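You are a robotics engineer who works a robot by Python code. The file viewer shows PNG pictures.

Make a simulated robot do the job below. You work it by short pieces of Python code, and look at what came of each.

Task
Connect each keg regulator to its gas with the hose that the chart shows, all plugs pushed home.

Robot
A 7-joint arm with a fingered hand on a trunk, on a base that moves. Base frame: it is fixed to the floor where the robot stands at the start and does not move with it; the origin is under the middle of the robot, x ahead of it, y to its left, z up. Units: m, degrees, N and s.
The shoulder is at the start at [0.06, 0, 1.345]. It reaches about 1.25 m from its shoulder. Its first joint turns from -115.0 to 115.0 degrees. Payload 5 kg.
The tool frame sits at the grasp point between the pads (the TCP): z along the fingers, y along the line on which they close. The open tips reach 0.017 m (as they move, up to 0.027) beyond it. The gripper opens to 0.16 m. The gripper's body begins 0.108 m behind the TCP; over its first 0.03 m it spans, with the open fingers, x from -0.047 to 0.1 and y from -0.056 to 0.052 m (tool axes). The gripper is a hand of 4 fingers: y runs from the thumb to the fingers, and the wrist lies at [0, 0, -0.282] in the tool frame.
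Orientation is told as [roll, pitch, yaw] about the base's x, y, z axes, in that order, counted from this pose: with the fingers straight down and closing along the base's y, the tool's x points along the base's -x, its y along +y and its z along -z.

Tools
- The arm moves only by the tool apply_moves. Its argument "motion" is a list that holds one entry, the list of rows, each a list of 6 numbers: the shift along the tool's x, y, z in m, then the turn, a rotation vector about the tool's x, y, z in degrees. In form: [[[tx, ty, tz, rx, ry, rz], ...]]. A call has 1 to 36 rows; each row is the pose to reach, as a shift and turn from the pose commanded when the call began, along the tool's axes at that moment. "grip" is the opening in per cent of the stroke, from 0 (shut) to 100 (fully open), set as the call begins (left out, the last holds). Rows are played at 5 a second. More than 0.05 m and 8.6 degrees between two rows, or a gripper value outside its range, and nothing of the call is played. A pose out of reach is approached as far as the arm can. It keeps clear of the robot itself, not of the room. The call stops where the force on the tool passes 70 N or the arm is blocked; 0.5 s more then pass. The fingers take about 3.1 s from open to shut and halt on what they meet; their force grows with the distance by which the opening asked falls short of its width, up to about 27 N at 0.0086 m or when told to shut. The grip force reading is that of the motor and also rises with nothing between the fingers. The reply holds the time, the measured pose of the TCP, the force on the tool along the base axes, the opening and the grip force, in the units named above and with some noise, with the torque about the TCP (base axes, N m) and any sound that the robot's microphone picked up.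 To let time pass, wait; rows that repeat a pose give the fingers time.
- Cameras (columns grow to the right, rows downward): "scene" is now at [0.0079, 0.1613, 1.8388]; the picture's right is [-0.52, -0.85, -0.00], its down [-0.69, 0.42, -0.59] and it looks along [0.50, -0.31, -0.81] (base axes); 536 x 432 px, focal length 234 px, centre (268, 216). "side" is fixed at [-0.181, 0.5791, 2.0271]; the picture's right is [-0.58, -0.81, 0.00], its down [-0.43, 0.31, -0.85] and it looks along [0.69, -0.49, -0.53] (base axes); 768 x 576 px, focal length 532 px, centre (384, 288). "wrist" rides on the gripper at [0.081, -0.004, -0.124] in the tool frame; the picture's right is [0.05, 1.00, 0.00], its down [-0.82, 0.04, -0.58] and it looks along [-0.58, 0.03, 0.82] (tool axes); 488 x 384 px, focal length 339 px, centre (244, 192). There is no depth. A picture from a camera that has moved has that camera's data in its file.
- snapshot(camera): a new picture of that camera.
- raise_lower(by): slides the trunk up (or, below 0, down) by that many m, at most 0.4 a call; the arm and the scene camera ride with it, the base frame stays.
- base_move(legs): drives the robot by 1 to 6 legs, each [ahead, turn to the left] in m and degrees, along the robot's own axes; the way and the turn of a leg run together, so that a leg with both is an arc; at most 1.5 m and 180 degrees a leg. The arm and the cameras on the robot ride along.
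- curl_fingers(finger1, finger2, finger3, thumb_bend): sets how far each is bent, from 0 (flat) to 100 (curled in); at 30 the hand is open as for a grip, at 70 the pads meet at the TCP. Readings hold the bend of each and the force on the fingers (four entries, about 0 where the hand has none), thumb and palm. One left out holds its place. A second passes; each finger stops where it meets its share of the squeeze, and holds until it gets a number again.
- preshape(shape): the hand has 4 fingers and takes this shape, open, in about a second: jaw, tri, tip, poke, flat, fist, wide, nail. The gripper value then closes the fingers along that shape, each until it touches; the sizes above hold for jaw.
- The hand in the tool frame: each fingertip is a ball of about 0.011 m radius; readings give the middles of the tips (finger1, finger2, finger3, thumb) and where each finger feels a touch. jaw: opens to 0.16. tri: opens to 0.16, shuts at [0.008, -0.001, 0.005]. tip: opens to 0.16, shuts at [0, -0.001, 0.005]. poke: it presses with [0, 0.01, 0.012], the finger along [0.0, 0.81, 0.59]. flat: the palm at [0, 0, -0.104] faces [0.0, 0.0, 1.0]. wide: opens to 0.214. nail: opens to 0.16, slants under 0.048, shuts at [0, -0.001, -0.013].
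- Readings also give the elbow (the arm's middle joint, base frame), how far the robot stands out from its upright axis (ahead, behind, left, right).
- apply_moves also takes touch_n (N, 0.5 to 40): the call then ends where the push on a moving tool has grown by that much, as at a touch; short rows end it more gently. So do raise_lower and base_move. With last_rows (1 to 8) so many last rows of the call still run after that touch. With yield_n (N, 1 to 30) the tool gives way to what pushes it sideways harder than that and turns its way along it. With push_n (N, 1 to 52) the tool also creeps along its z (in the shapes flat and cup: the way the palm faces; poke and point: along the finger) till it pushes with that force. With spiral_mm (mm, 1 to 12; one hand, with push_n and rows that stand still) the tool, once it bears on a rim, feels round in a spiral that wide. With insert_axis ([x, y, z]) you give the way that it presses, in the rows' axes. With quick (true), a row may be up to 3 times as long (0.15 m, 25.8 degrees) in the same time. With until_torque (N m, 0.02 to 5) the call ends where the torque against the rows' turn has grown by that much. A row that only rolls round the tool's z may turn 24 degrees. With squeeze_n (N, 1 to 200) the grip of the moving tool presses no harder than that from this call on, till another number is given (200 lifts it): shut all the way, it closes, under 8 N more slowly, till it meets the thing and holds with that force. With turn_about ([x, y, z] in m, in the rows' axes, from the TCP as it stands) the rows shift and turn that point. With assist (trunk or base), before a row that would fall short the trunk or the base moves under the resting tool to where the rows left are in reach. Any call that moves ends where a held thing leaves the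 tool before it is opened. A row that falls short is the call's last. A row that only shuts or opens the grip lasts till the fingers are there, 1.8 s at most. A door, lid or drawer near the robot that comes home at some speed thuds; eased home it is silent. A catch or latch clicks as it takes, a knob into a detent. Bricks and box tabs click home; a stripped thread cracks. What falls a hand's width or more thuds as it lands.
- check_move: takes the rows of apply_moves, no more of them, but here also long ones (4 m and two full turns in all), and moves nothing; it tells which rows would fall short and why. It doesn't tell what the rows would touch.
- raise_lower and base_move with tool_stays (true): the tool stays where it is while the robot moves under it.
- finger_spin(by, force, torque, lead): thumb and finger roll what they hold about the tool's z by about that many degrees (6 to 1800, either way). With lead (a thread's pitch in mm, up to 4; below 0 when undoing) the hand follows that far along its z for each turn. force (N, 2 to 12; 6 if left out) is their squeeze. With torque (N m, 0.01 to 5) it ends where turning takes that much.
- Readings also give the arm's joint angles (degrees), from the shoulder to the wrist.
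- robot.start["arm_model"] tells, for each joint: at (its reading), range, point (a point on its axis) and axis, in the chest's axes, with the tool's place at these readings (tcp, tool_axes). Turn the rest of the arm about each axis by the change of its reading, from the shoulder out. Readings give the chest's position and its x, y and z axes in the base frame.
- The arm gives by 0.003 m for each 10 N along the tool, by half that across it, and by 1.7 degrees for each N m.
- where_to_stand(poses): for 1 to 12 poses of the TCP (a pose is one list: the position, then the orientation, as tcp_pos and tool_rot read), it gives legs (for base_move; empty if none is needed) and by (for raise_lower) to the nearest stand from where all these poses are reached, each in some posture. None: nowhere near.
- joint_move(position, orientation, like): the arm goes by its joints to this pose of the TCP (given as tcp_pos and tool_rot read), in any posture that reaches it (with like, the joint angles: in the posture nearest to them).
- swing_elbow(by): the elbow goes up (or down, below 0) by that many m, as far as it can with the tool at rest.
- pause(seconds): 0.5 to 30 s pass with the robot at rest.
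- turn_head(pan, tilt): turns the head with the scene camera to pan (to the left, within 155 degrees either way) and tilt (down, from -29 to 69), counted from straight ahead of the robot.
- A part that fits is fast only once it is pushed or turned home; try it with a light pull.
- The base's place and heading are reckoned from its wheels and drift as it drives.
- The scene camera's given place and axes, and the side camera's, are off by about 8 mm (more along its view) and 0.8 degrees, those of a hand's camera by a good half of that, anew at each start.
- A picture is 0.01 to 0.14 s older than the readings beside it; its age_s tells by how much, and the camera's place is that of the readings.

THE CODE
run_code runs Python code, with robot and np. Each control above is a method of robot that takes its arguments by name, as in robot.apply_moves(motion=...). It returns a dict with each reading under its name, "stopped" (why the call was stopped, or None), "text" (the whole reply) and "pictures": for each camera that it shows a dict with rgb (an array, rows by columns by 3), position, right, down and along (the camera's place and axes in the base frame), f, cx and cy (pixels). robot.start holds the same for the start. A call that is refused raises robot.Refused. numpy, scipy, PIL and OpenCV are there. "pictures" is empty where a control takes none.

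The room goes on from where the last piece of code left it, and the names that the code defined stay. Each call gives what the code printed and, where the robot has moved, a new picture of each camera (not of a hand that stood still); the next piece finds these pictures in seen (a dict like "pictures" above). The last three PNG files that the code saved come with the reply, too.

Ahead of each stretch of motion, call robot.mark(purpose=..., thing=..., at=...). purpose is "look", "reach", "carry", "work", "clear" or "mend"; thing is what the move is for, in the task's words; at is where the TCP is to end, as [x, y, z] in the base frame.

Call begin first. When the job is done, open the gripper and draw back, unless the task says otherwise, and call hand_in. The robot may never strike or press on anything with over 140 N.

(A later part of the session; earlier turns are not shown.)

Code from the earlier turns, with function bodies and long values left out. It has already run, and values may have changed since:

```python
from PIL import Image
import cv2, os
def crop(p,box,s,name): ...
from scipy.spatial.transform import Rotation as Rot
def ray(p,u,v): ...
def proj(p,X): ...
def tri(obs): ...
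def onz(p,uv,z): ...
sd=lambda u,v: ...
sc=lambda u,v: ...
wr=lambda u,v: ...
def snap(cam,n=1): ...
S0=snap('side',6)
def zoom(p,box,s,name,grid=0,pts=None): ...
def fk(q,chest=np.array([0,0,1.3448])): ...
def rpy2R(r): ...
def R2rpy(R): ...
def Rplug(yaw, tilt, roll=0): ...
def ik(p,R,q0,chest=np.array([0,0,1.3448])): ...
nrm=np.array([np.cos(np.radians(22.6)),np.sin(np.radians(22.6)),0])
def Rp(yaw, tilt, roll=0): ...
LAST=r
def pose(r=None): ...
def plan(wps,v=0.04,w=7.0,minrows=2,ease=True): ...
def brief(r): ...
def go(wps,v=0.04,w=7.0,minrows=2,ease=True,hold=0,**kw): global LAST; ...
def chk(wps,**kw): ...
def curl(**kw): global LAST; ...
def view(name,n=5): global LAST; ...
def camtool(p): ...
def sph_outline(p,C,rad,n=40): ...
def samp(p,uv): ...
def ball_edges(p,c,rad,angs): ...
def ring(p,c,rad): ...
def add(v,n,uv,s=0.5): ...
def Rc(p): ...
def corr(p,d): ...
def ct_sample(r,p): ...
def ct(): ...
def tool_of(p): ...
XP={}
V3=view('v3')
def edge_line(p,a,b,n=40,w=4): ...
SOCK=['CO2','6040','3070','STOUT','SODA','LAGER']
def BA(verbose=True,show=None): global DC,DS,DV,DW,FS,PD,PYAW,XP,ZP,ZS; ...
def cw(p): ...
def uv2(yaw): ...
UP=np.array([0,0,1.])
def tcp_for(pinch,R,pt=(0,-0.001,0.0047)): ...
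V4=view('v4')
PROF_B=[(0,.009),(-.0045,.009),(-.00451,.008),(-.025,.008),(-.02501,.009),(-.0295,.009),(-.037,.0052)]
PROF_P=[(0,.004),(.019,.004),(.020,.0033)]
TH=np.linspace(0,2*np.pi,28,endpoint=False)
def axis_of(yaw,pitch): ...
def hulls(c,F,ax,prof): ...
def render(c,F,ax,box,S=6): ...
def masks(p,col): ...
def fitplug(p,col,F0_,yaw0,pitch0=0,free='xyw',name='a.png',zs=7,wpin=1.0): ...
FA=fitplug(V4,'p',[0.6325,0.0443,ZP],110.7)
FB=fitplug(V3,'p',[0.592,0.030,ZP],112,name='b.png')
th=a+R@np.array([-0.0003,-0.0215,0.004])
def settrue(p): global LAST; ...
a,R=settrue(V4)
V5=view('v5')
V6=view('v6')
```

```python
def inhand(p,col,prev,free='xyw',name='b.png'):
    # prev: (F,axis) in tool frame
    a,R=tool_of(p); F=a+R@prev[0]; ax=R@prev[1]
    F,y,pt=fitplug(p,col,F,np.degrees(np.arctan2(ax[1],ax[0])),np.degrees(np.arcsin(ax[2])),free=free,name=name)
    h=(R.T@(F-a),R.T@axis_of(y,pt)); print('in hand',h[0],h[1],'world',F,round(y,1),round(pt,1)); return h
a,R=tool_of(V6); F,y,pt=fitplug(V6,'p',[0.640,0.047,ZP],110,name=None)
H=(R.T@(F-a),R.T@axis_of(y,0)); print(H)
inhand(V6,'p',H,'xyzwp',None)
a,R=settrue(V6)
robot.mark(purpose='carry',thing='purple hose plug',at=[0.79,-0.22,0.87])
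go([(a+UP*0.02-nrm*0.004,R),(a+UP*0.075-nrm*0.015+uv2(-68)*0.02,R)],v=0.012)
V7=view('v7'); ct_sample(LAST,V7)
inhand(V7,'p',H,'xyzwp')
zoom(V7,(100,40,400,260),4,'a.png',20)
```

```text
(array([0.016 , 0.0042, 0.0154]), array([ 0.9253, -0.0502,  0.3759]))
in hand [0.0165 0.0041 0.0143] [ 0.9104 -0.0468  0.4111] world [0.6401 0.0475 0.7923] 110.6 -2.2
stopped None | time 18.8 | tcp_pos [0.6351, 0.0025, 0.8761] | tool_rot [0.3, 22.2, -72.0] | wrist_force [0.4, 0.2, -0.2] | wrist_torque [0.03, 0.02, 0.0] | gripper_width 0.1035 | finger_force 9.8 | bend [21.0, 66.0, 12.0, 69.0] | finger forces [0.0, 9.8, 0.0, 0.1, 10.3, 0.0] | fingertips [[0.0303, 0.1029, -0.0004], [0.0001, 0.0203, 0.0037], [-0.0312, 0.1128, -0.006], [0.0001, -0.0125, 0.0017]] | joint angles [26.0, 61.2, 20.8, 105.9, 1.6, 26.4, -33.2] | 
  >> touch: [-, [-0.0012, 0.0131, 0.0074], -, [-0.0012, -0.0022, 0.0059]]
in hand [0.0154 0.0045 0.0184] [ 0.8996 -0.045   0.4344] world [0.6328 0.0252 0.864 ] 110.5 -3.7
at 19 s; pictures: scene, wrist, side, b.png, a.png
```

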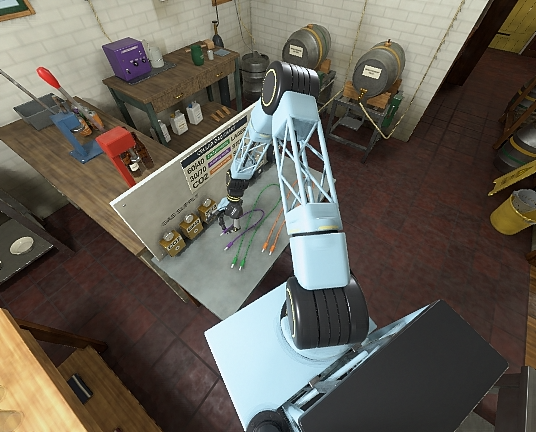

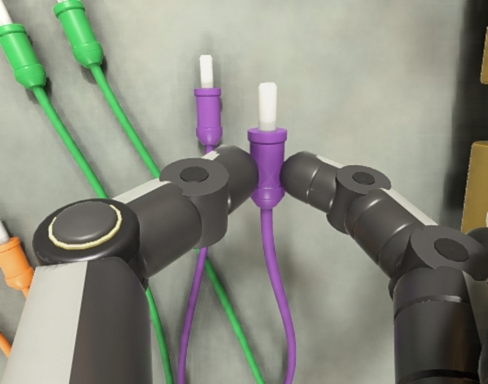

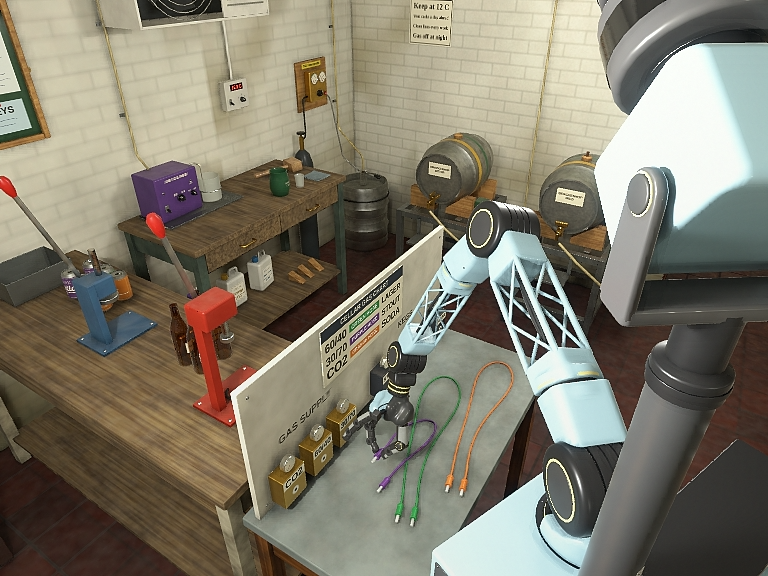

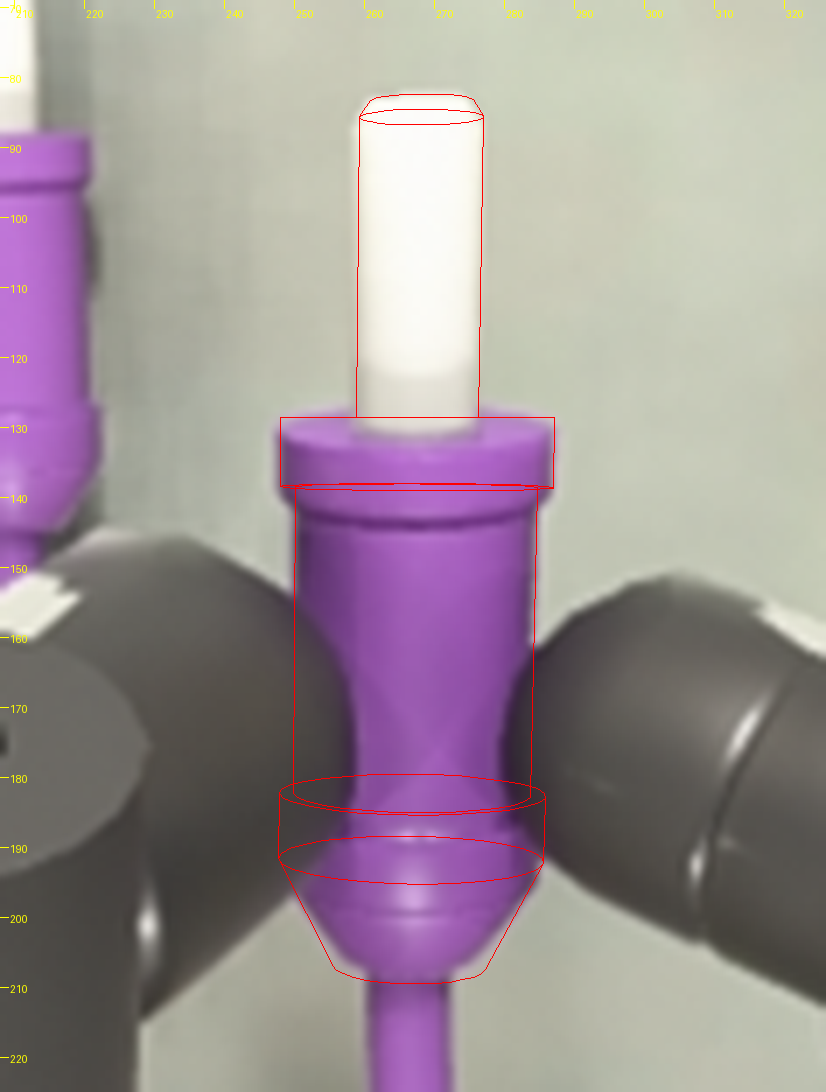

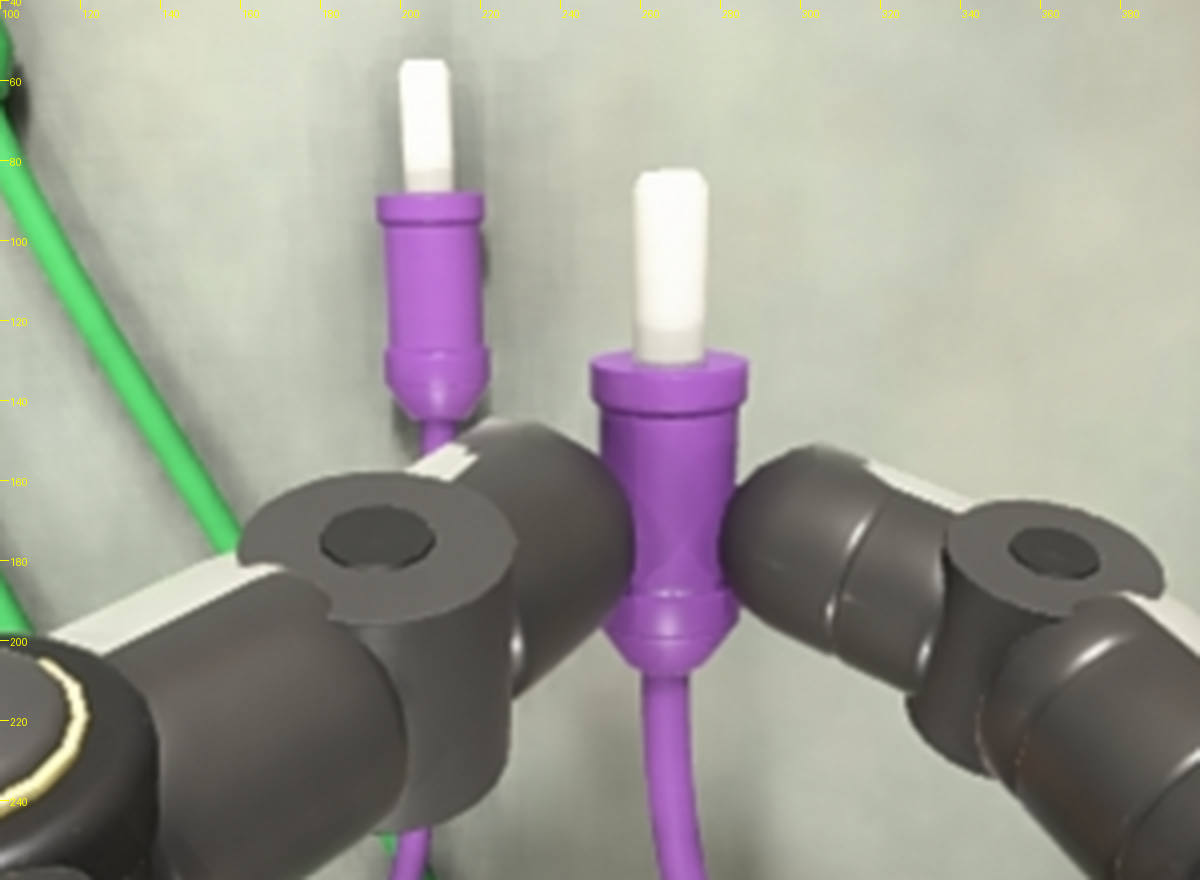

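```python
def flangezoom(p,H_,s=16):
    a,R=tool_of(p); c=cw(p); F=a+R@H_[0]; ax=R@H_[1]
    u,v=proj(c,F); bx=(int(u)-26,int(v)-12,int(u)+26,int(v)+22)
    g=p['rgb'][bx[1]:bx[3],bx[0]:bx[2]]
    im=zoom(p,bx,s,None,4)
    d=c['position']-F; print('view angle in front of face',np.degrees(np.arcsin(d@ax/np.linalg.norm(d))),'dist',np.linalg.norm(d))
    return im
a,R=tool_of(V5); F,y,pt=fitplug(V5,'p',[0.635,0.046,ZP],109,name=None); H5=(R.T@(F-a),R.T@axis_of(y,0))
ims=[flangezoom(V5,H5),flangezoom(V7,H)]
Image.fromarray(np.vstack([np.array(i) for i in ims])).save('a.png')
for p,u in ((V5,257),(V7,267.3)):
    for du in (-13,13):
        print(du,np.round(samp(p,[(u+du,v) for v in np.arange(124.5,146,1)])[:,1]))
        print(du,np.round(samp(p,[(u+du,v) for v in np.arange(124.5,146,1)])[:,2]))
```

```text
view angle in front of face 3.5134230940340005 dist 0.1564239716190533
view angle in front of face 3.8560880804337994 dist 0.15639270028239113
-13 [127. 126. 128. 123. 123. 118.  97.  91.  91.  90.  89.  88.  87.  88.  81.  54.  42.  77.  84.  81.  80.  76.]
-13 [121. 134. 159. 177. 192. 196. 182. 179. 178. 174. 173. 172. 171. 170. 158. 123. 108. 150. 166. 166. 164. 159.]
13 [143. 140. 134. 130. 127. 127. 123. 102.  96.  95.  94.  94.  93.  93.  94.  87.  64.  62.  94.  95.  92.  91.]
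13 [131. 133. 142. 160. 179. 194. 200. 190. 189. 189. 188. 187. 186. 185. 183. 171. 141. 137. 175. 183. 181. 181.]
-13 [199. 202. 200. 189. 150. 135. 134. 133. 121.  91.  86.  88.  87.  84.  82.  82.  80.  72.  49.  50.  65.  61.]
-13 [181. 185. 192. 202. 192. 198. 205. 210. 202. 174. 167. 166. 164. 161. 159. 158. 154. 139. 110. 109. 126. 124.]
13 [198. 198. 197. 186. 150. 136. 134. 132. 121. 103.  96.  95.  93.  92.  91.  91.  92.  81.  58.  63.  83.  83.]
13 [178. 180. 188. 200. 193. 200. 207. 211. 208. 198. 193. 190. 187. 186. 185. 184. 181. 164. 135. 141. 165. 168.]
at 19 s; pictures: a.png
```

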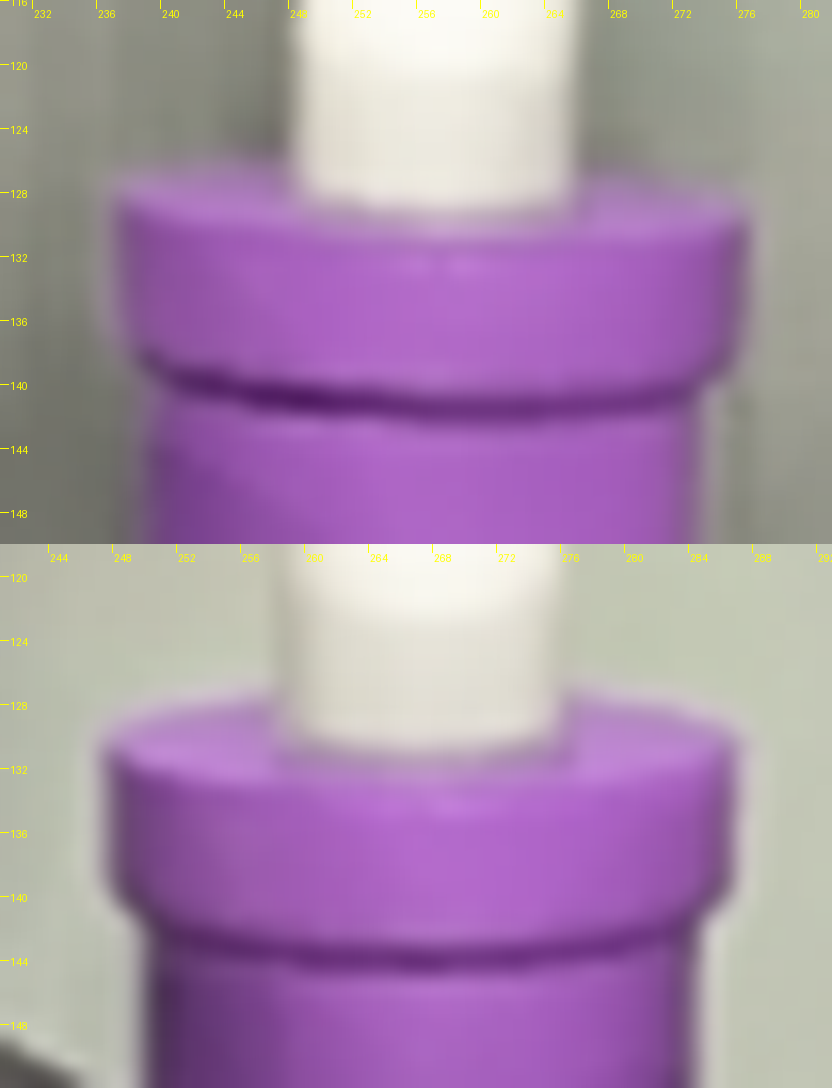

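```python
PY=np.degrees(PYAW); nrm=uv2(PY); lft=uv2(PY+90)
def pitchH(H_,deg,R):
    # pitch the in-hand model about the pinch point
    ax=R@H_[1]; e=np.cross(ax,UP); e/=np.linalg.norm(e); Q=Rot.from_rotvec(R.T@e*np.radians(deg)).as_matrix()
    pv=H_[0]-0.02*H_[1]; return (pv+Q@(H_[0]-pv),Q@H_[1])
H=pitchH(H,2.5,tool_of(V6)[1]); H=inhand(V7,'p',H,'xyw',None)
def Rins(H_,roll=0,pitch=0):
    ax=H_[1]; y=np.array([0,1.,0]); y=y-ax*(y@ax); y/=np.linalg.norm(y); A=np.array([ax,y,np.cross(ax,y)]).T
    n_=axis_of(PY,pitch); B=np.array([n_,-lft,np.cross(n_,-lft)]).T
    return Rot.from_rotvec(nrm*np.radians(roll)).as_matrix()@B@A.T
def at_sock(S,H_,R,back,l=0,up=0):
    # pin tip 'back' m before the socket's face
    return np.array(S)-nrm*back+lft*l+UP*up-R@(H_[0]+0.02*H_[1])
Ri=Rins(H,0,0.5); print(R2rpy(Ri))
a,R=settrue(V7)
w1=at_sock(XP['STOUT'],H,Ri,0.032,0.065,0.03)
mid=(a+w1)/2; mid=mid+nrm*((PD-0.145)-mid@nrm)+UP*0.01
wp=[(mid,Rp(62,22)),(w1,Ri)]
print(w1,mid); chk(wp,v=0.025,w=6)
robot.mark(purpose='carry',thing='purple hose plug to STOUT',at=[float(x) for x in w1])
go(wp,v=0.025,w=6)
V8=view('v8'); ct_sample(LAST,V8); inhand(V8,'p',H,'xyw',None)
zoom(V8,(0,0,488,384),2.5,'a.png',20)
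```

```text
in hand [0.0167 0.0042 0.0148] [ 0.9408 -0.0516  0.3351] world [0.6324 0.0249 0.8678] 110.9 2.5
[  -0.0275   20.1022 -160.384 ]
[ 0.7717 -0.1556  0.8826] [ 0.6664 -0.0913  0.8889]
every row is in reach
fingertips at the last pose, as now bent (base frame): [[0.833, -0.244, 0.894], [0.78, -0.175, 0.88], [0.782, -0.273, 0.879], [0.768, -0.145, 0.882]]
stopped stopped in row 13: the held thing left the tool; the commanded pose is now the measured one | time 21.7 | tcp_pos [0.6869, -0.1153, 0.8885] | tool_rot [0.0, 21.4, -130.8] | wrist_force [1.1, 0.9, -0.1] | wrist_torque [0.01, 0.01, -0.03] | gripper_width 0.0986 | finger_force 0.0 | bend [20.0, 71.0, 12.0, 71.0] | finger forces [0.1, 0.0, 0.0, 0.1, 0.0, 0.0] | fingertips [[0.0303, 0.1029, -0.0004], [0.0003, 0.0118, 0.0013], [-0.0312, 0.1128, -0.006], [-0.0001, -0.0068, -0.0001]] | joint angles [35.5, 58.6, 20.1, 109.8, 25.0, 8.2, -9.4] | 
  >> heard: thud
  >> stopped in row 13: the held thing left the tool; the commanded pose is now the measured one
in hand [0.0192 0.0039 0.0157] [0.9266 0.1817 0.3294] world [ 0.7064 -0.0985  0.8822] 38.8 1.8
at 22 s; pictures: scene, wrist, side, a.png
```

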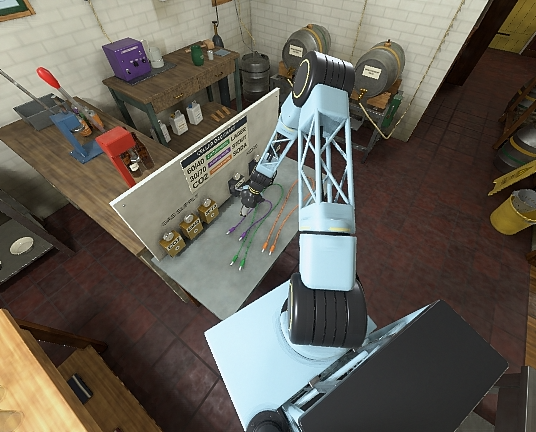

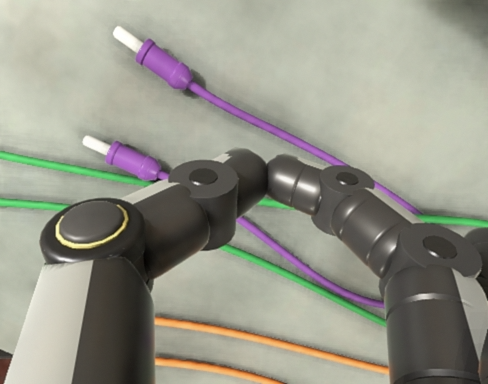

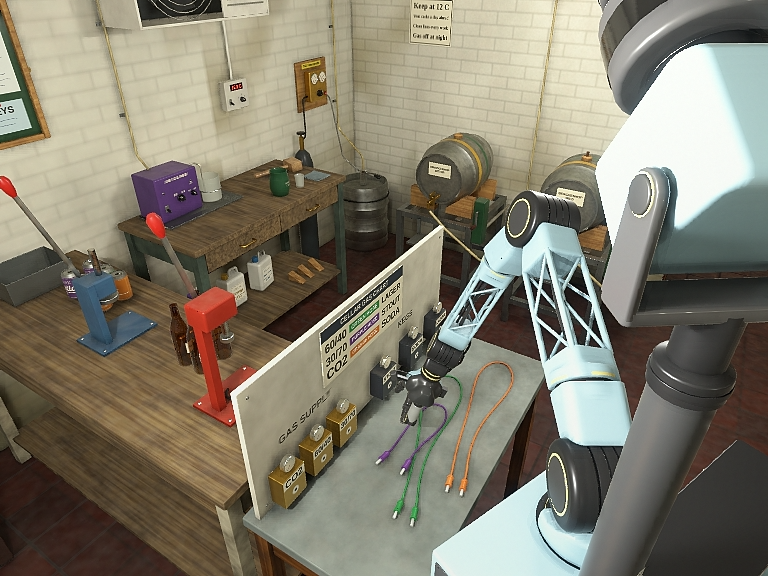

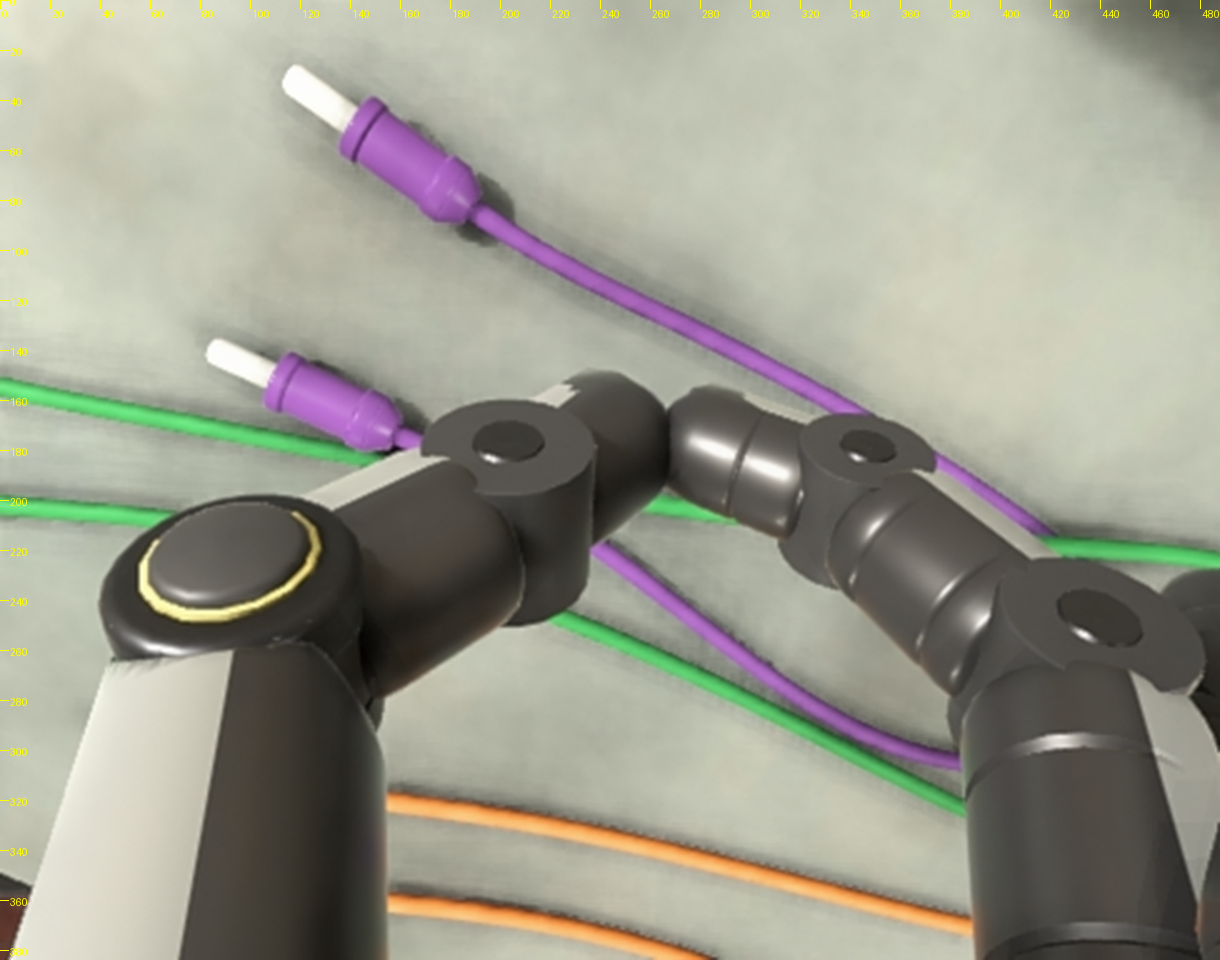

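```python
def topview(p,name,z=0.786,res=0.0008,nr=(0.30,0.80),lr=(-1.02,0.10)):
    ls=np.arange(lr[1],lr[0],-res); ns=np.arange(nr[1],nr[0],-res)
    L,N=np.meshgrid(ls,ns); X=N[...,None]*nrm+L[...,None]*lft+UP*z
    uv=proj(p,X.reshape(-1,3)).reshape(X.shape[:2]+(2,)).astype(np.float32)-0.5
    im=cv2.remap(np.clip(p['rgb'],0,255).astype(np.uint8),uv[...,0],uv[...,1],cv2.INTER_CUBIC)
    for l in np.arange(np.ceil(lr[0]*10)/10,lr[1],0.1):
        x=int((lr[1]-l)/res); cv2.line(im,(x,0),(x,10),(255,255,0),1); cv2.putText(im,'%.1f'%l,(x+2,22),0,0.4,(255,255,0))
    for n in np.arange(np.ceil(nr[0]*10)/10,nr[1],0.1):
        y=int((nr[1]-n)/res); cv2.line(im,(0,y),(10,y),(255,255,0),1); cv2.putText(im,'%.1f'%n,(12,y+4),0,0.4,(255,255,0))
    if name: Image.fromarray(im).save(name)
    return im
def nl(X): return np.array([np.dot(X,nrm),np.dot(X,lft),X[2]])
def NL(n,l,z): return nrm*n+lft*l+UP*z
S2=snap('side',5)
Image.fromarray(np.vstack([topview(corr(S0,DS),None),topview(corr(S2,DS),None)])).save('a.png')
c8=cw(V8)
FA=fitplug(V8,'p',onz(c8,(145,50),ZP),105,2,name='b.png'); FB=fitplug(V8,'p',onz(c8,(112,151),ZP),115,2,name='c.png')
print(FA,nl(FA[0])); print(FB,nl(FB[0]))
for k in SOCK: print(k,nl(XP[k]))
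```

```text
(array([ 0.6718, -0.0169,  0.7911]), np.float64(106.58978508653546), np.float64(2.0)) [ 0.6138 -0.2736  0.7911]
(array([ 0.6076, -0.0537,  0.7911]), np.float64(115.96875176808284), np.float64(2.0)) [ 0.5404 -0.2829  0.7911]
CO2 [ 0.7252 -0.0394  0.8445]
6040 [ 0.7252 -0.1592  0.8445]
3070 [ 0.7252 -0.28    0.8444]
STOUT [ 0.7253 -0.5102  0.8446]
SODA [ 0.7252 -0.6897  0.8445]
LAGER [ 0.7252 -0.8697  0.8445]
at 22 s; pictures: a.png, b.png, c.png
```

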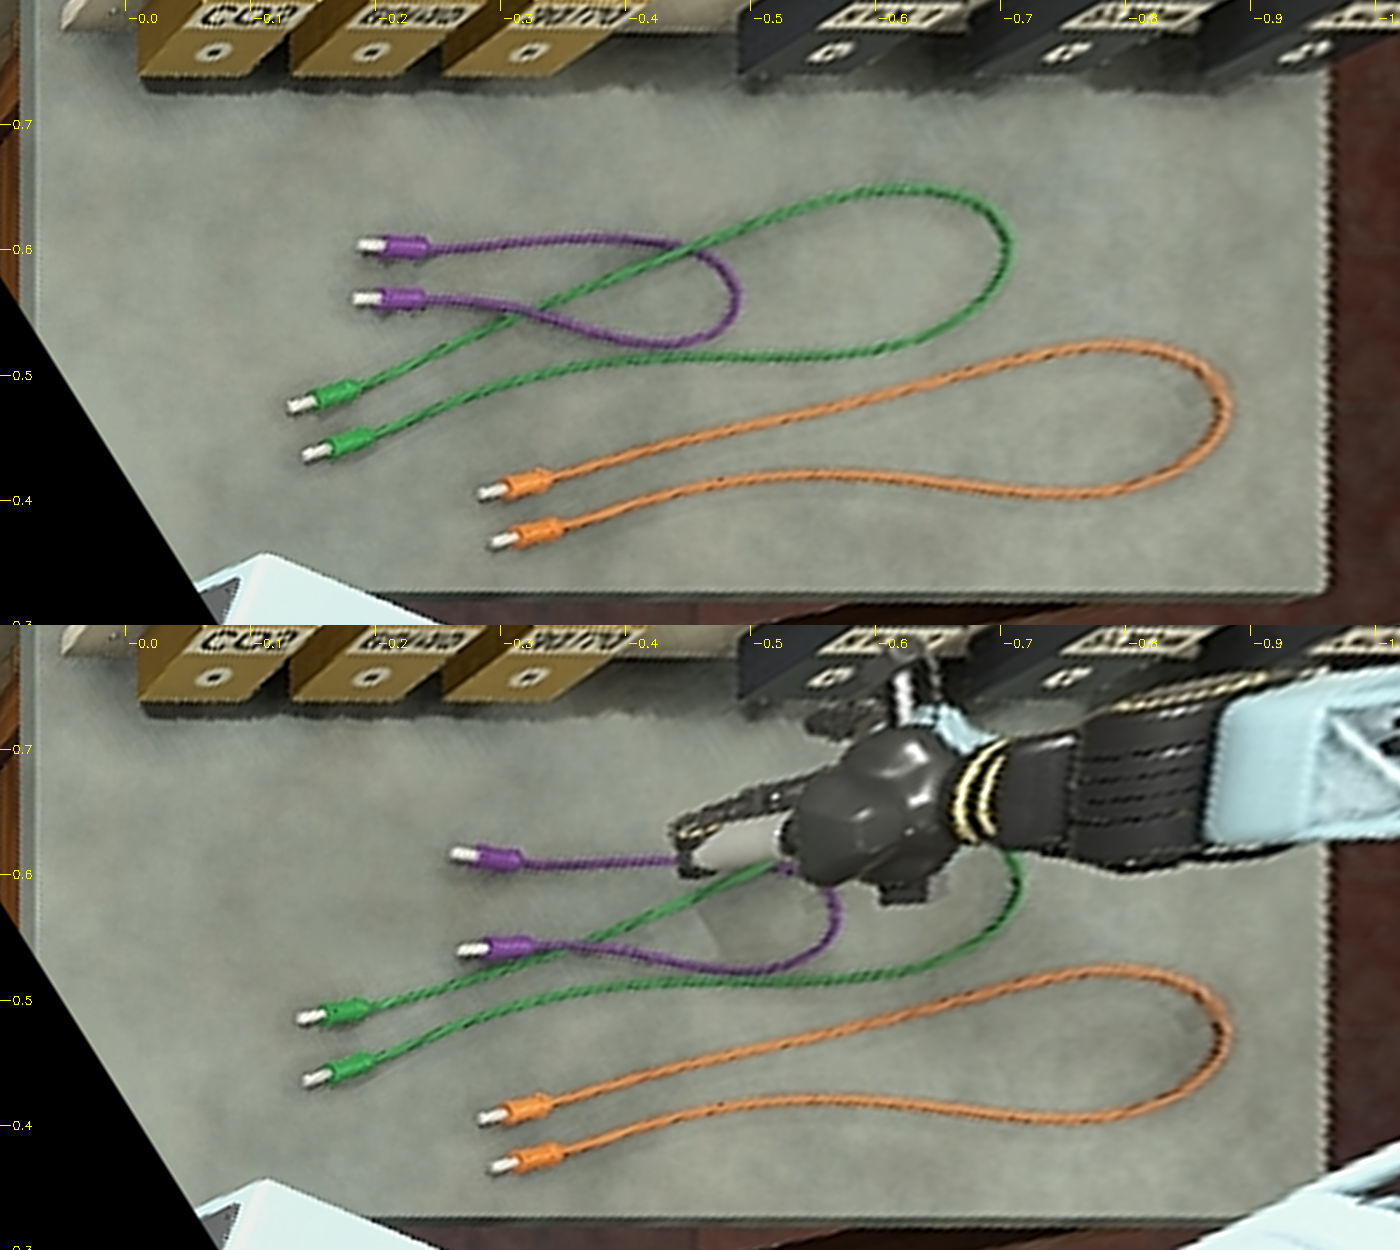

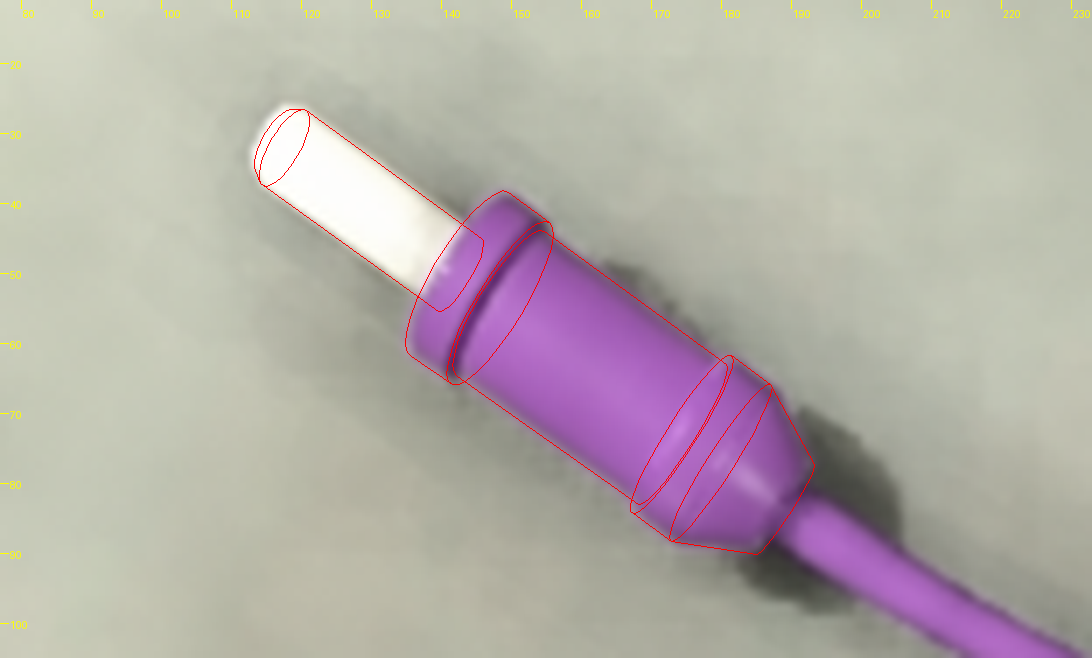

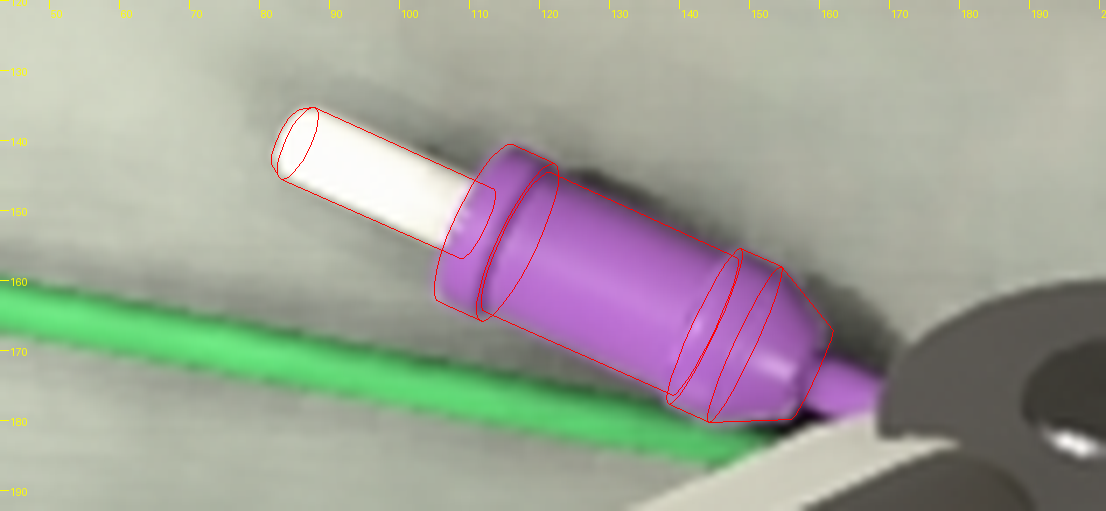

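```python
def hose_profile(p,col,u0,vs):
    c=cw(p); out=[]
    for v in vs:
        us=np.arange(u0-14,u0+14,0.1); g=samp(p,np.c_[us,np.full_like(us,v)])
        y=g@np.array([.3,.59,.11]); bg=np.interp(us,[us[10],us[-10]],[y[:20].mean(),y[-20:].mean()])
        k=np.minimum(g[:,0],g[:,2])-g[:,1]; m=k>(k.max()+k[:20].mean())/2
        u0=us[m].mean(); out.append((v,u0,m.sum()*0.1))
    return np.array(out)
for p,u0 in ((V6,266),(V7,266)):
    o=hose_profile(p,'p',u0,np.arange(215,384,12)); c=cw(p)
    for v,u,w in o:
        o_,d=ray(c,u,v); D=339*0.0056/w/(d@c['along']); print(v,round(u,1),round(w,1),nl(o_+d*D),'| on table',nl(onz(c,(u,v),0.785)), round(339*0.006/((onz(c,(u,v),0.785)-o_)@c['along']),1))
    print()
```

```text
215.0 266.3 11.7 [ 0.6081 -0.2419  0.7922] | on table [ 0.6086 -0.2443  0.785 ] 12.0
227.0 266.4 11.1 [ 0.6085 -0.2505  0.7853] | on table [ 0.6085 -0.2506  0.785 ] 11.9
239.0 266.9 11.2 [ 0.6085 -0.2558  0.7882] | on table [ 0.6087 -0.2571  0.785 ] 11.8
251.0 267.7 11.2 [ 0.6086 -0.2616  0.7897] | on table [ 0.609  -0.2637  0.785 ] 11.6
263.0 268.7 11.2 [ 0.6089 -0.2674  0.7912] | on table [ 0.6094 -0.2705  0.785 ] 11.5
275.0 270.0 10.9 [ 0.6097 -0.2755  0.7884] | on table [ 0.61   -0.2774  0.785 ] 11.4
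287.0 271.5 10.8 [ 0.6103 -0.2824  0.7885] | on table [ 0.6106 -0.2844  0.785 ] 11.3
299.0 273.0 10.8 [ 0.6109 -0.2884  0.79  ] | on table [ 0.6113 -0.2915  0.785 ] 11.2
311.0 274.4 10.5 [ 0.6118 -0.2974  0.7871] | on table [ 0.612  -0.2988  0.785 ] 11.1
323.0 275.7 10.3 [ 0.6125 -0.3058  0.7856] | on table [ 0.6126 -0.3063  0.785 ] 11.0
335.0 276.8 10.3 [ 0.6129 -0.3121  0.7872] | on table [ 0.6131 -0.3138  0.785 ] 10.9
347.0 277.7 10.2 [ 0.6133 -0.3197  0.7873] | on table [ 0.6136 -0.3216  0.785 ] 10.8
359.0 278.6 10.2 [ 0.6135 -0.3261  0.7889] | on table [ 0.614  -0.3295  0.785 ] 10.7
371.0 279.3 10.0 [ 0.6141 -0.3353  0.7874] | on table [ 0.6143 -0.3375  0.785 ] 10.6
383.0 279.8 9.9 [ 0.6143 -0.3434  0.7874] | on table [ 0.6145 -0.3457  0.785 ] 10.4

215.0 266.5 11.7 [ 0.5924 -0.2601  0.868 ] | on table [ 0.5988 -0.2874  0.785 ] 8.2
227.0 266.9 11.9 [ 0.5922 -0.2647  0.872 ] | on table [ 0.5989 -0.2968  0.785 ] 8.1
239.0 267.8 11.8 [ 0.5925 -0.2707  0.8721] | on table [ 0.5995 -0.3063  0.785 ] 8.0
251.0 269.5 11.4 [ 0.5935 -0.2786  0.8683] | on table [ 0.6006 -0.3161  0.785 ] 7.9
263.0 271.7 11.6 [ 0.5942 -0.283   0.8724] | on table [ 0.6021 -0.326   0.785 ] 7.9
275.0 274.6 11.2 [ 0.5959 -0.2915  0.8685] | on table [ 0.6042 -0.3362  0.785 ] 7.8
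287.0 277.8 10.8 [ 0.5978 -0.3006  0.8644] | on table [ 0.6065 -0.3466  0.785 ] 7.7
299.0 281.4 10.3 [ 0.6004 -0.3114  0.8584] | on table [ 0.6093 -0.3572  0.785 ] 7.6
311.0 284.8 10.0 [ 0.6027 -0.3211  0.8551] | on table [ 0.6119 -0.368   0.785 ] 7.6
323.0 287.9 9.3 [ 0.6059 -0.3366  0.8443] | on table [ 0.6144 -0.379   0.785 ] 7.5
335.0 290.4 8.9 [ 0.6084 -0.3496  0.8382] | on table [ 0.6164 -0.3902  0.785 ] 7.4
347.0 291.9 8.4 [ 0.6107 -0.3658  0.8292] | on table [ 0.6176 -0.4016  0.785 ] 7.3
359.0 292.0 8.2 [ 0.6112 -0.3775  0.8265] | on table [ 0.6177 -0.4132  0.785 ] 7.3
371.0 290.8 8.2 [ 0.6101 -0.3854  0.8285] | on table [ 0.6167 -0.4249  0.785 ] 7.2
383.0 288.0 7.9 [ 0.6089 -0.4003  0.8232] | on table [ 0.6143 -0.4369  0.785 ] 7.1
at 22 s; pictures: none, as the robot has not moved
```

```python
s2=corr(S2,DS)
t_=onz(s2,(393.6,519.5),ZP); print(nl(t_))
Gp=NL(0.490,-0.177,0.7955); Rg=Rp(120.5,21)
settrue(V8)
robot.mark(purpose='reach',thing='green hose plug',at=[float(x) for x in tcp_for(Gp,Rg)])
go([(tcp_for(Gp+UP*0.045,Rg),Rg)],grip=14,hold=1)
V9=view('v9'); ct_sample(LAST,V9)
FG=fitplug(V9,'g',Gp+uv2(120.5)*0.018-UP*0.0044,120.5,2,name='b.png'); print(FG,nl(FG[0]))
zoom(V9,(0,0,488,384),2.5,'a.png',20)
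```

```text
[ 0.4819 -0.1316  0.7911]
stopped None | time 25.0 | tcp_pos [0.5213, 0.0233, 0.8432] | tool_rot [0.0, 20.5, -59.4] | wrist_force [0.2, 0.8, 0.1] | wrist_torque [-0.01, 0.01, 0.04] | gripper_width 0.0233 | finger_force 0.1 | bend [2.0, 65.0, 1.0, 64.0] | finger forces [0.0, 0.0, 0.0, 0.0, 0.0, 0.0] | fingertips [[0.0292, 0.1219, -0.0128], [-0.0001, 0.0223, 0.0055], [-0.0302, 0.1237, -0.0146], [0.0006, -0.023, 0.0037]] | joint angles [24.0, 61.4, 18.7, 118.3, -5.3, 16.1, -37.9] | 
(array([0.5098, 0.0443, 0.7911]), np.float64(122.1087570003499), np.float64(2.0)) [ 0.4877 -0.1548  0.7911]
at 25 s; pictures: scene, wrist, side, b.png, a.png
```

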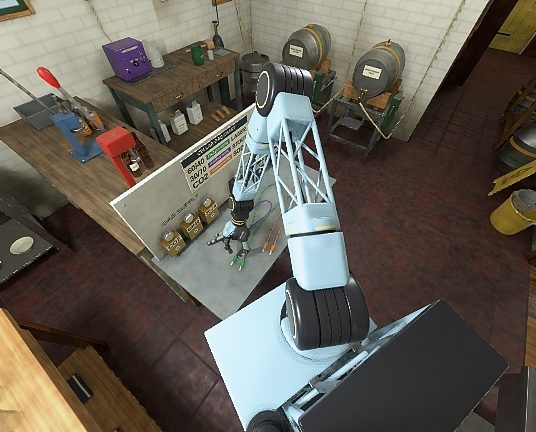

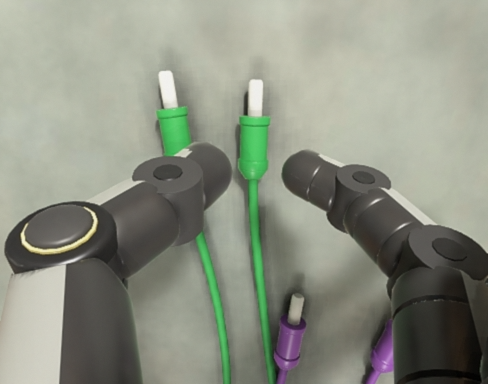

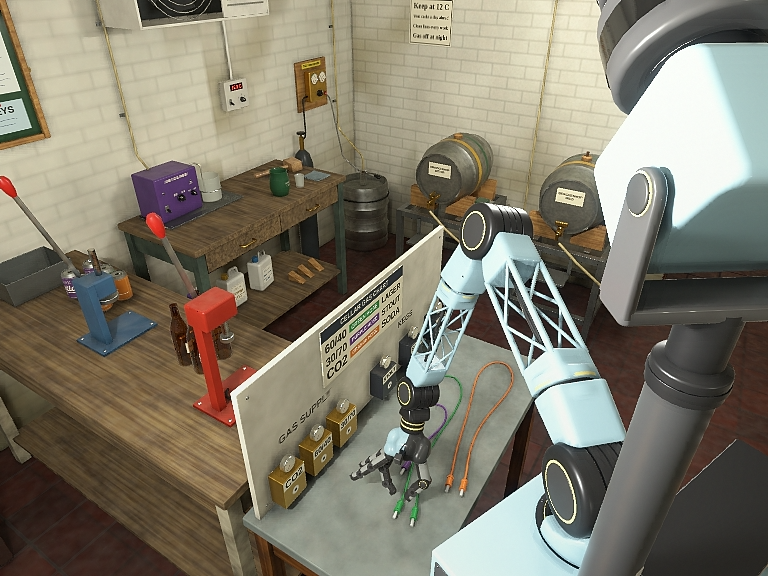

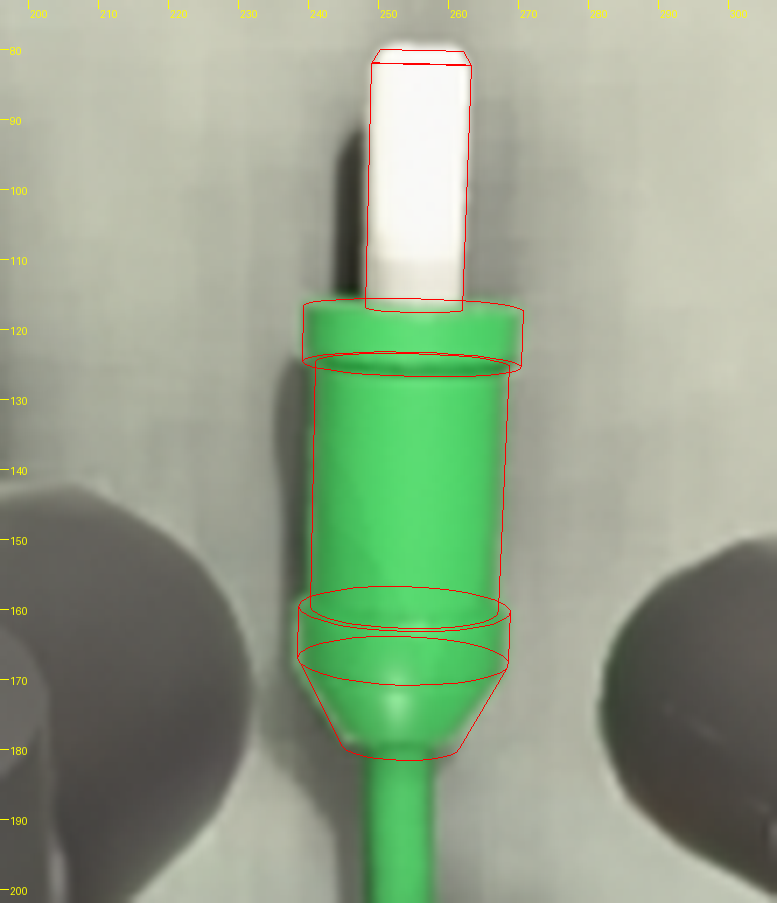

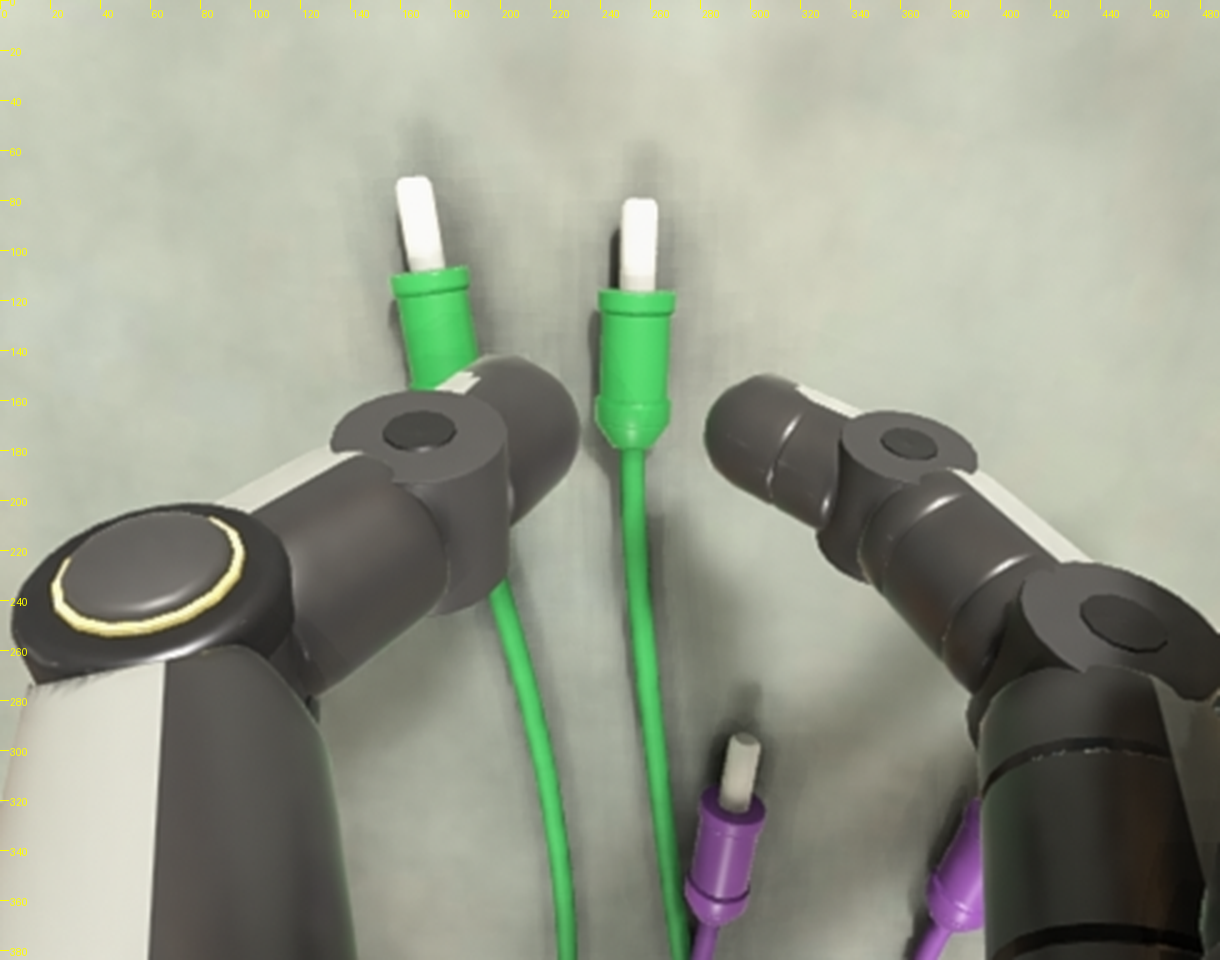

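```python
def descend(FG,p,tilt=21,roll=0,back=0.016,pt=(0,-0.0005,0.0047),tn=6,thing='plug',dyaw=0):
    a,R=settrue(p)
    Rg=Rp(FG[1]+dyaw,tilt,roll); G=FG[0]-uv2(FG[1])*back; G[2]=0.7955
    T=tcp_for(G,Rg,pt)
    robot.mark(purpose='reach',thing=thing,at=[float(x) for x in T])
    go([(T+UP*0.02,Rg),(T+UP*0.004,Rg),(T-UP*0.006,Rg)],v=0.004,touch_n=tn,ease=False)
descend(FG,V9,thing='green hose plug')
V10=view('v10'); ct_sample(LAST,V10); a,R=tool_of(V10); print(a,R2rpy(R))
FG=fitplug(V10,'g',FG[0],FG[1],2,name=None); print(FG,'in tool',R.T@(FG[0]-uv2(FG[1])*0.016-a))
zoom(V10,(100,40,400,260),4,'a.png',20)
```

```text
stopped stopped in row 13: the force on the tool changed by as much as was asked; the commanded pose now lies on the row's line, as far along as the tool got | time 28.1 | tcp_pos [0.5186, 0.0283, 0.7995] | tool_rot [-0.3, 21.1, -58.0] | wrist_force [0.3, -0.7, 2.9] | wrist_torque [-0.03, 0.03, 0.01] | gripper_width 0.0234 | finger_force 0.1 | bend [2.0, 64.0, 1.0, 64.0] | finger forces [0.0, 0.1, 0.0, 0.0, 3.0, 0.0] | fingertips [[0.0292, 0.1219, -0.0128], [-0.0001, 0.0223, 0.0055], [-0.0302, 0.1237, -0.0146], [0.0006, -0.023, 0.0037]] | joint angles [22.6, 66.5, 17.7, 115.2, -6.5, 14.9, -38.6] | 
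  >> touch: [-, -, -, [-0.0081, -0.0265, 0.0187]]
  >> stopped in row 13: the force on the tool changed by as much as was asked; the commanded pose now lies on the row's line, as far along as the tool got
[0.5176 0.0289 0.8   ] [ -0.3108  21.2241 -58.0136]
(array([0.5096, 0.0442, 0.7911]), np.float64(122.10064052189055), np.float64(2.0)) in tool [-0.0021  0.0014  0.0087]
at 28 s; pictures: scene, wrist, side, a.png
```

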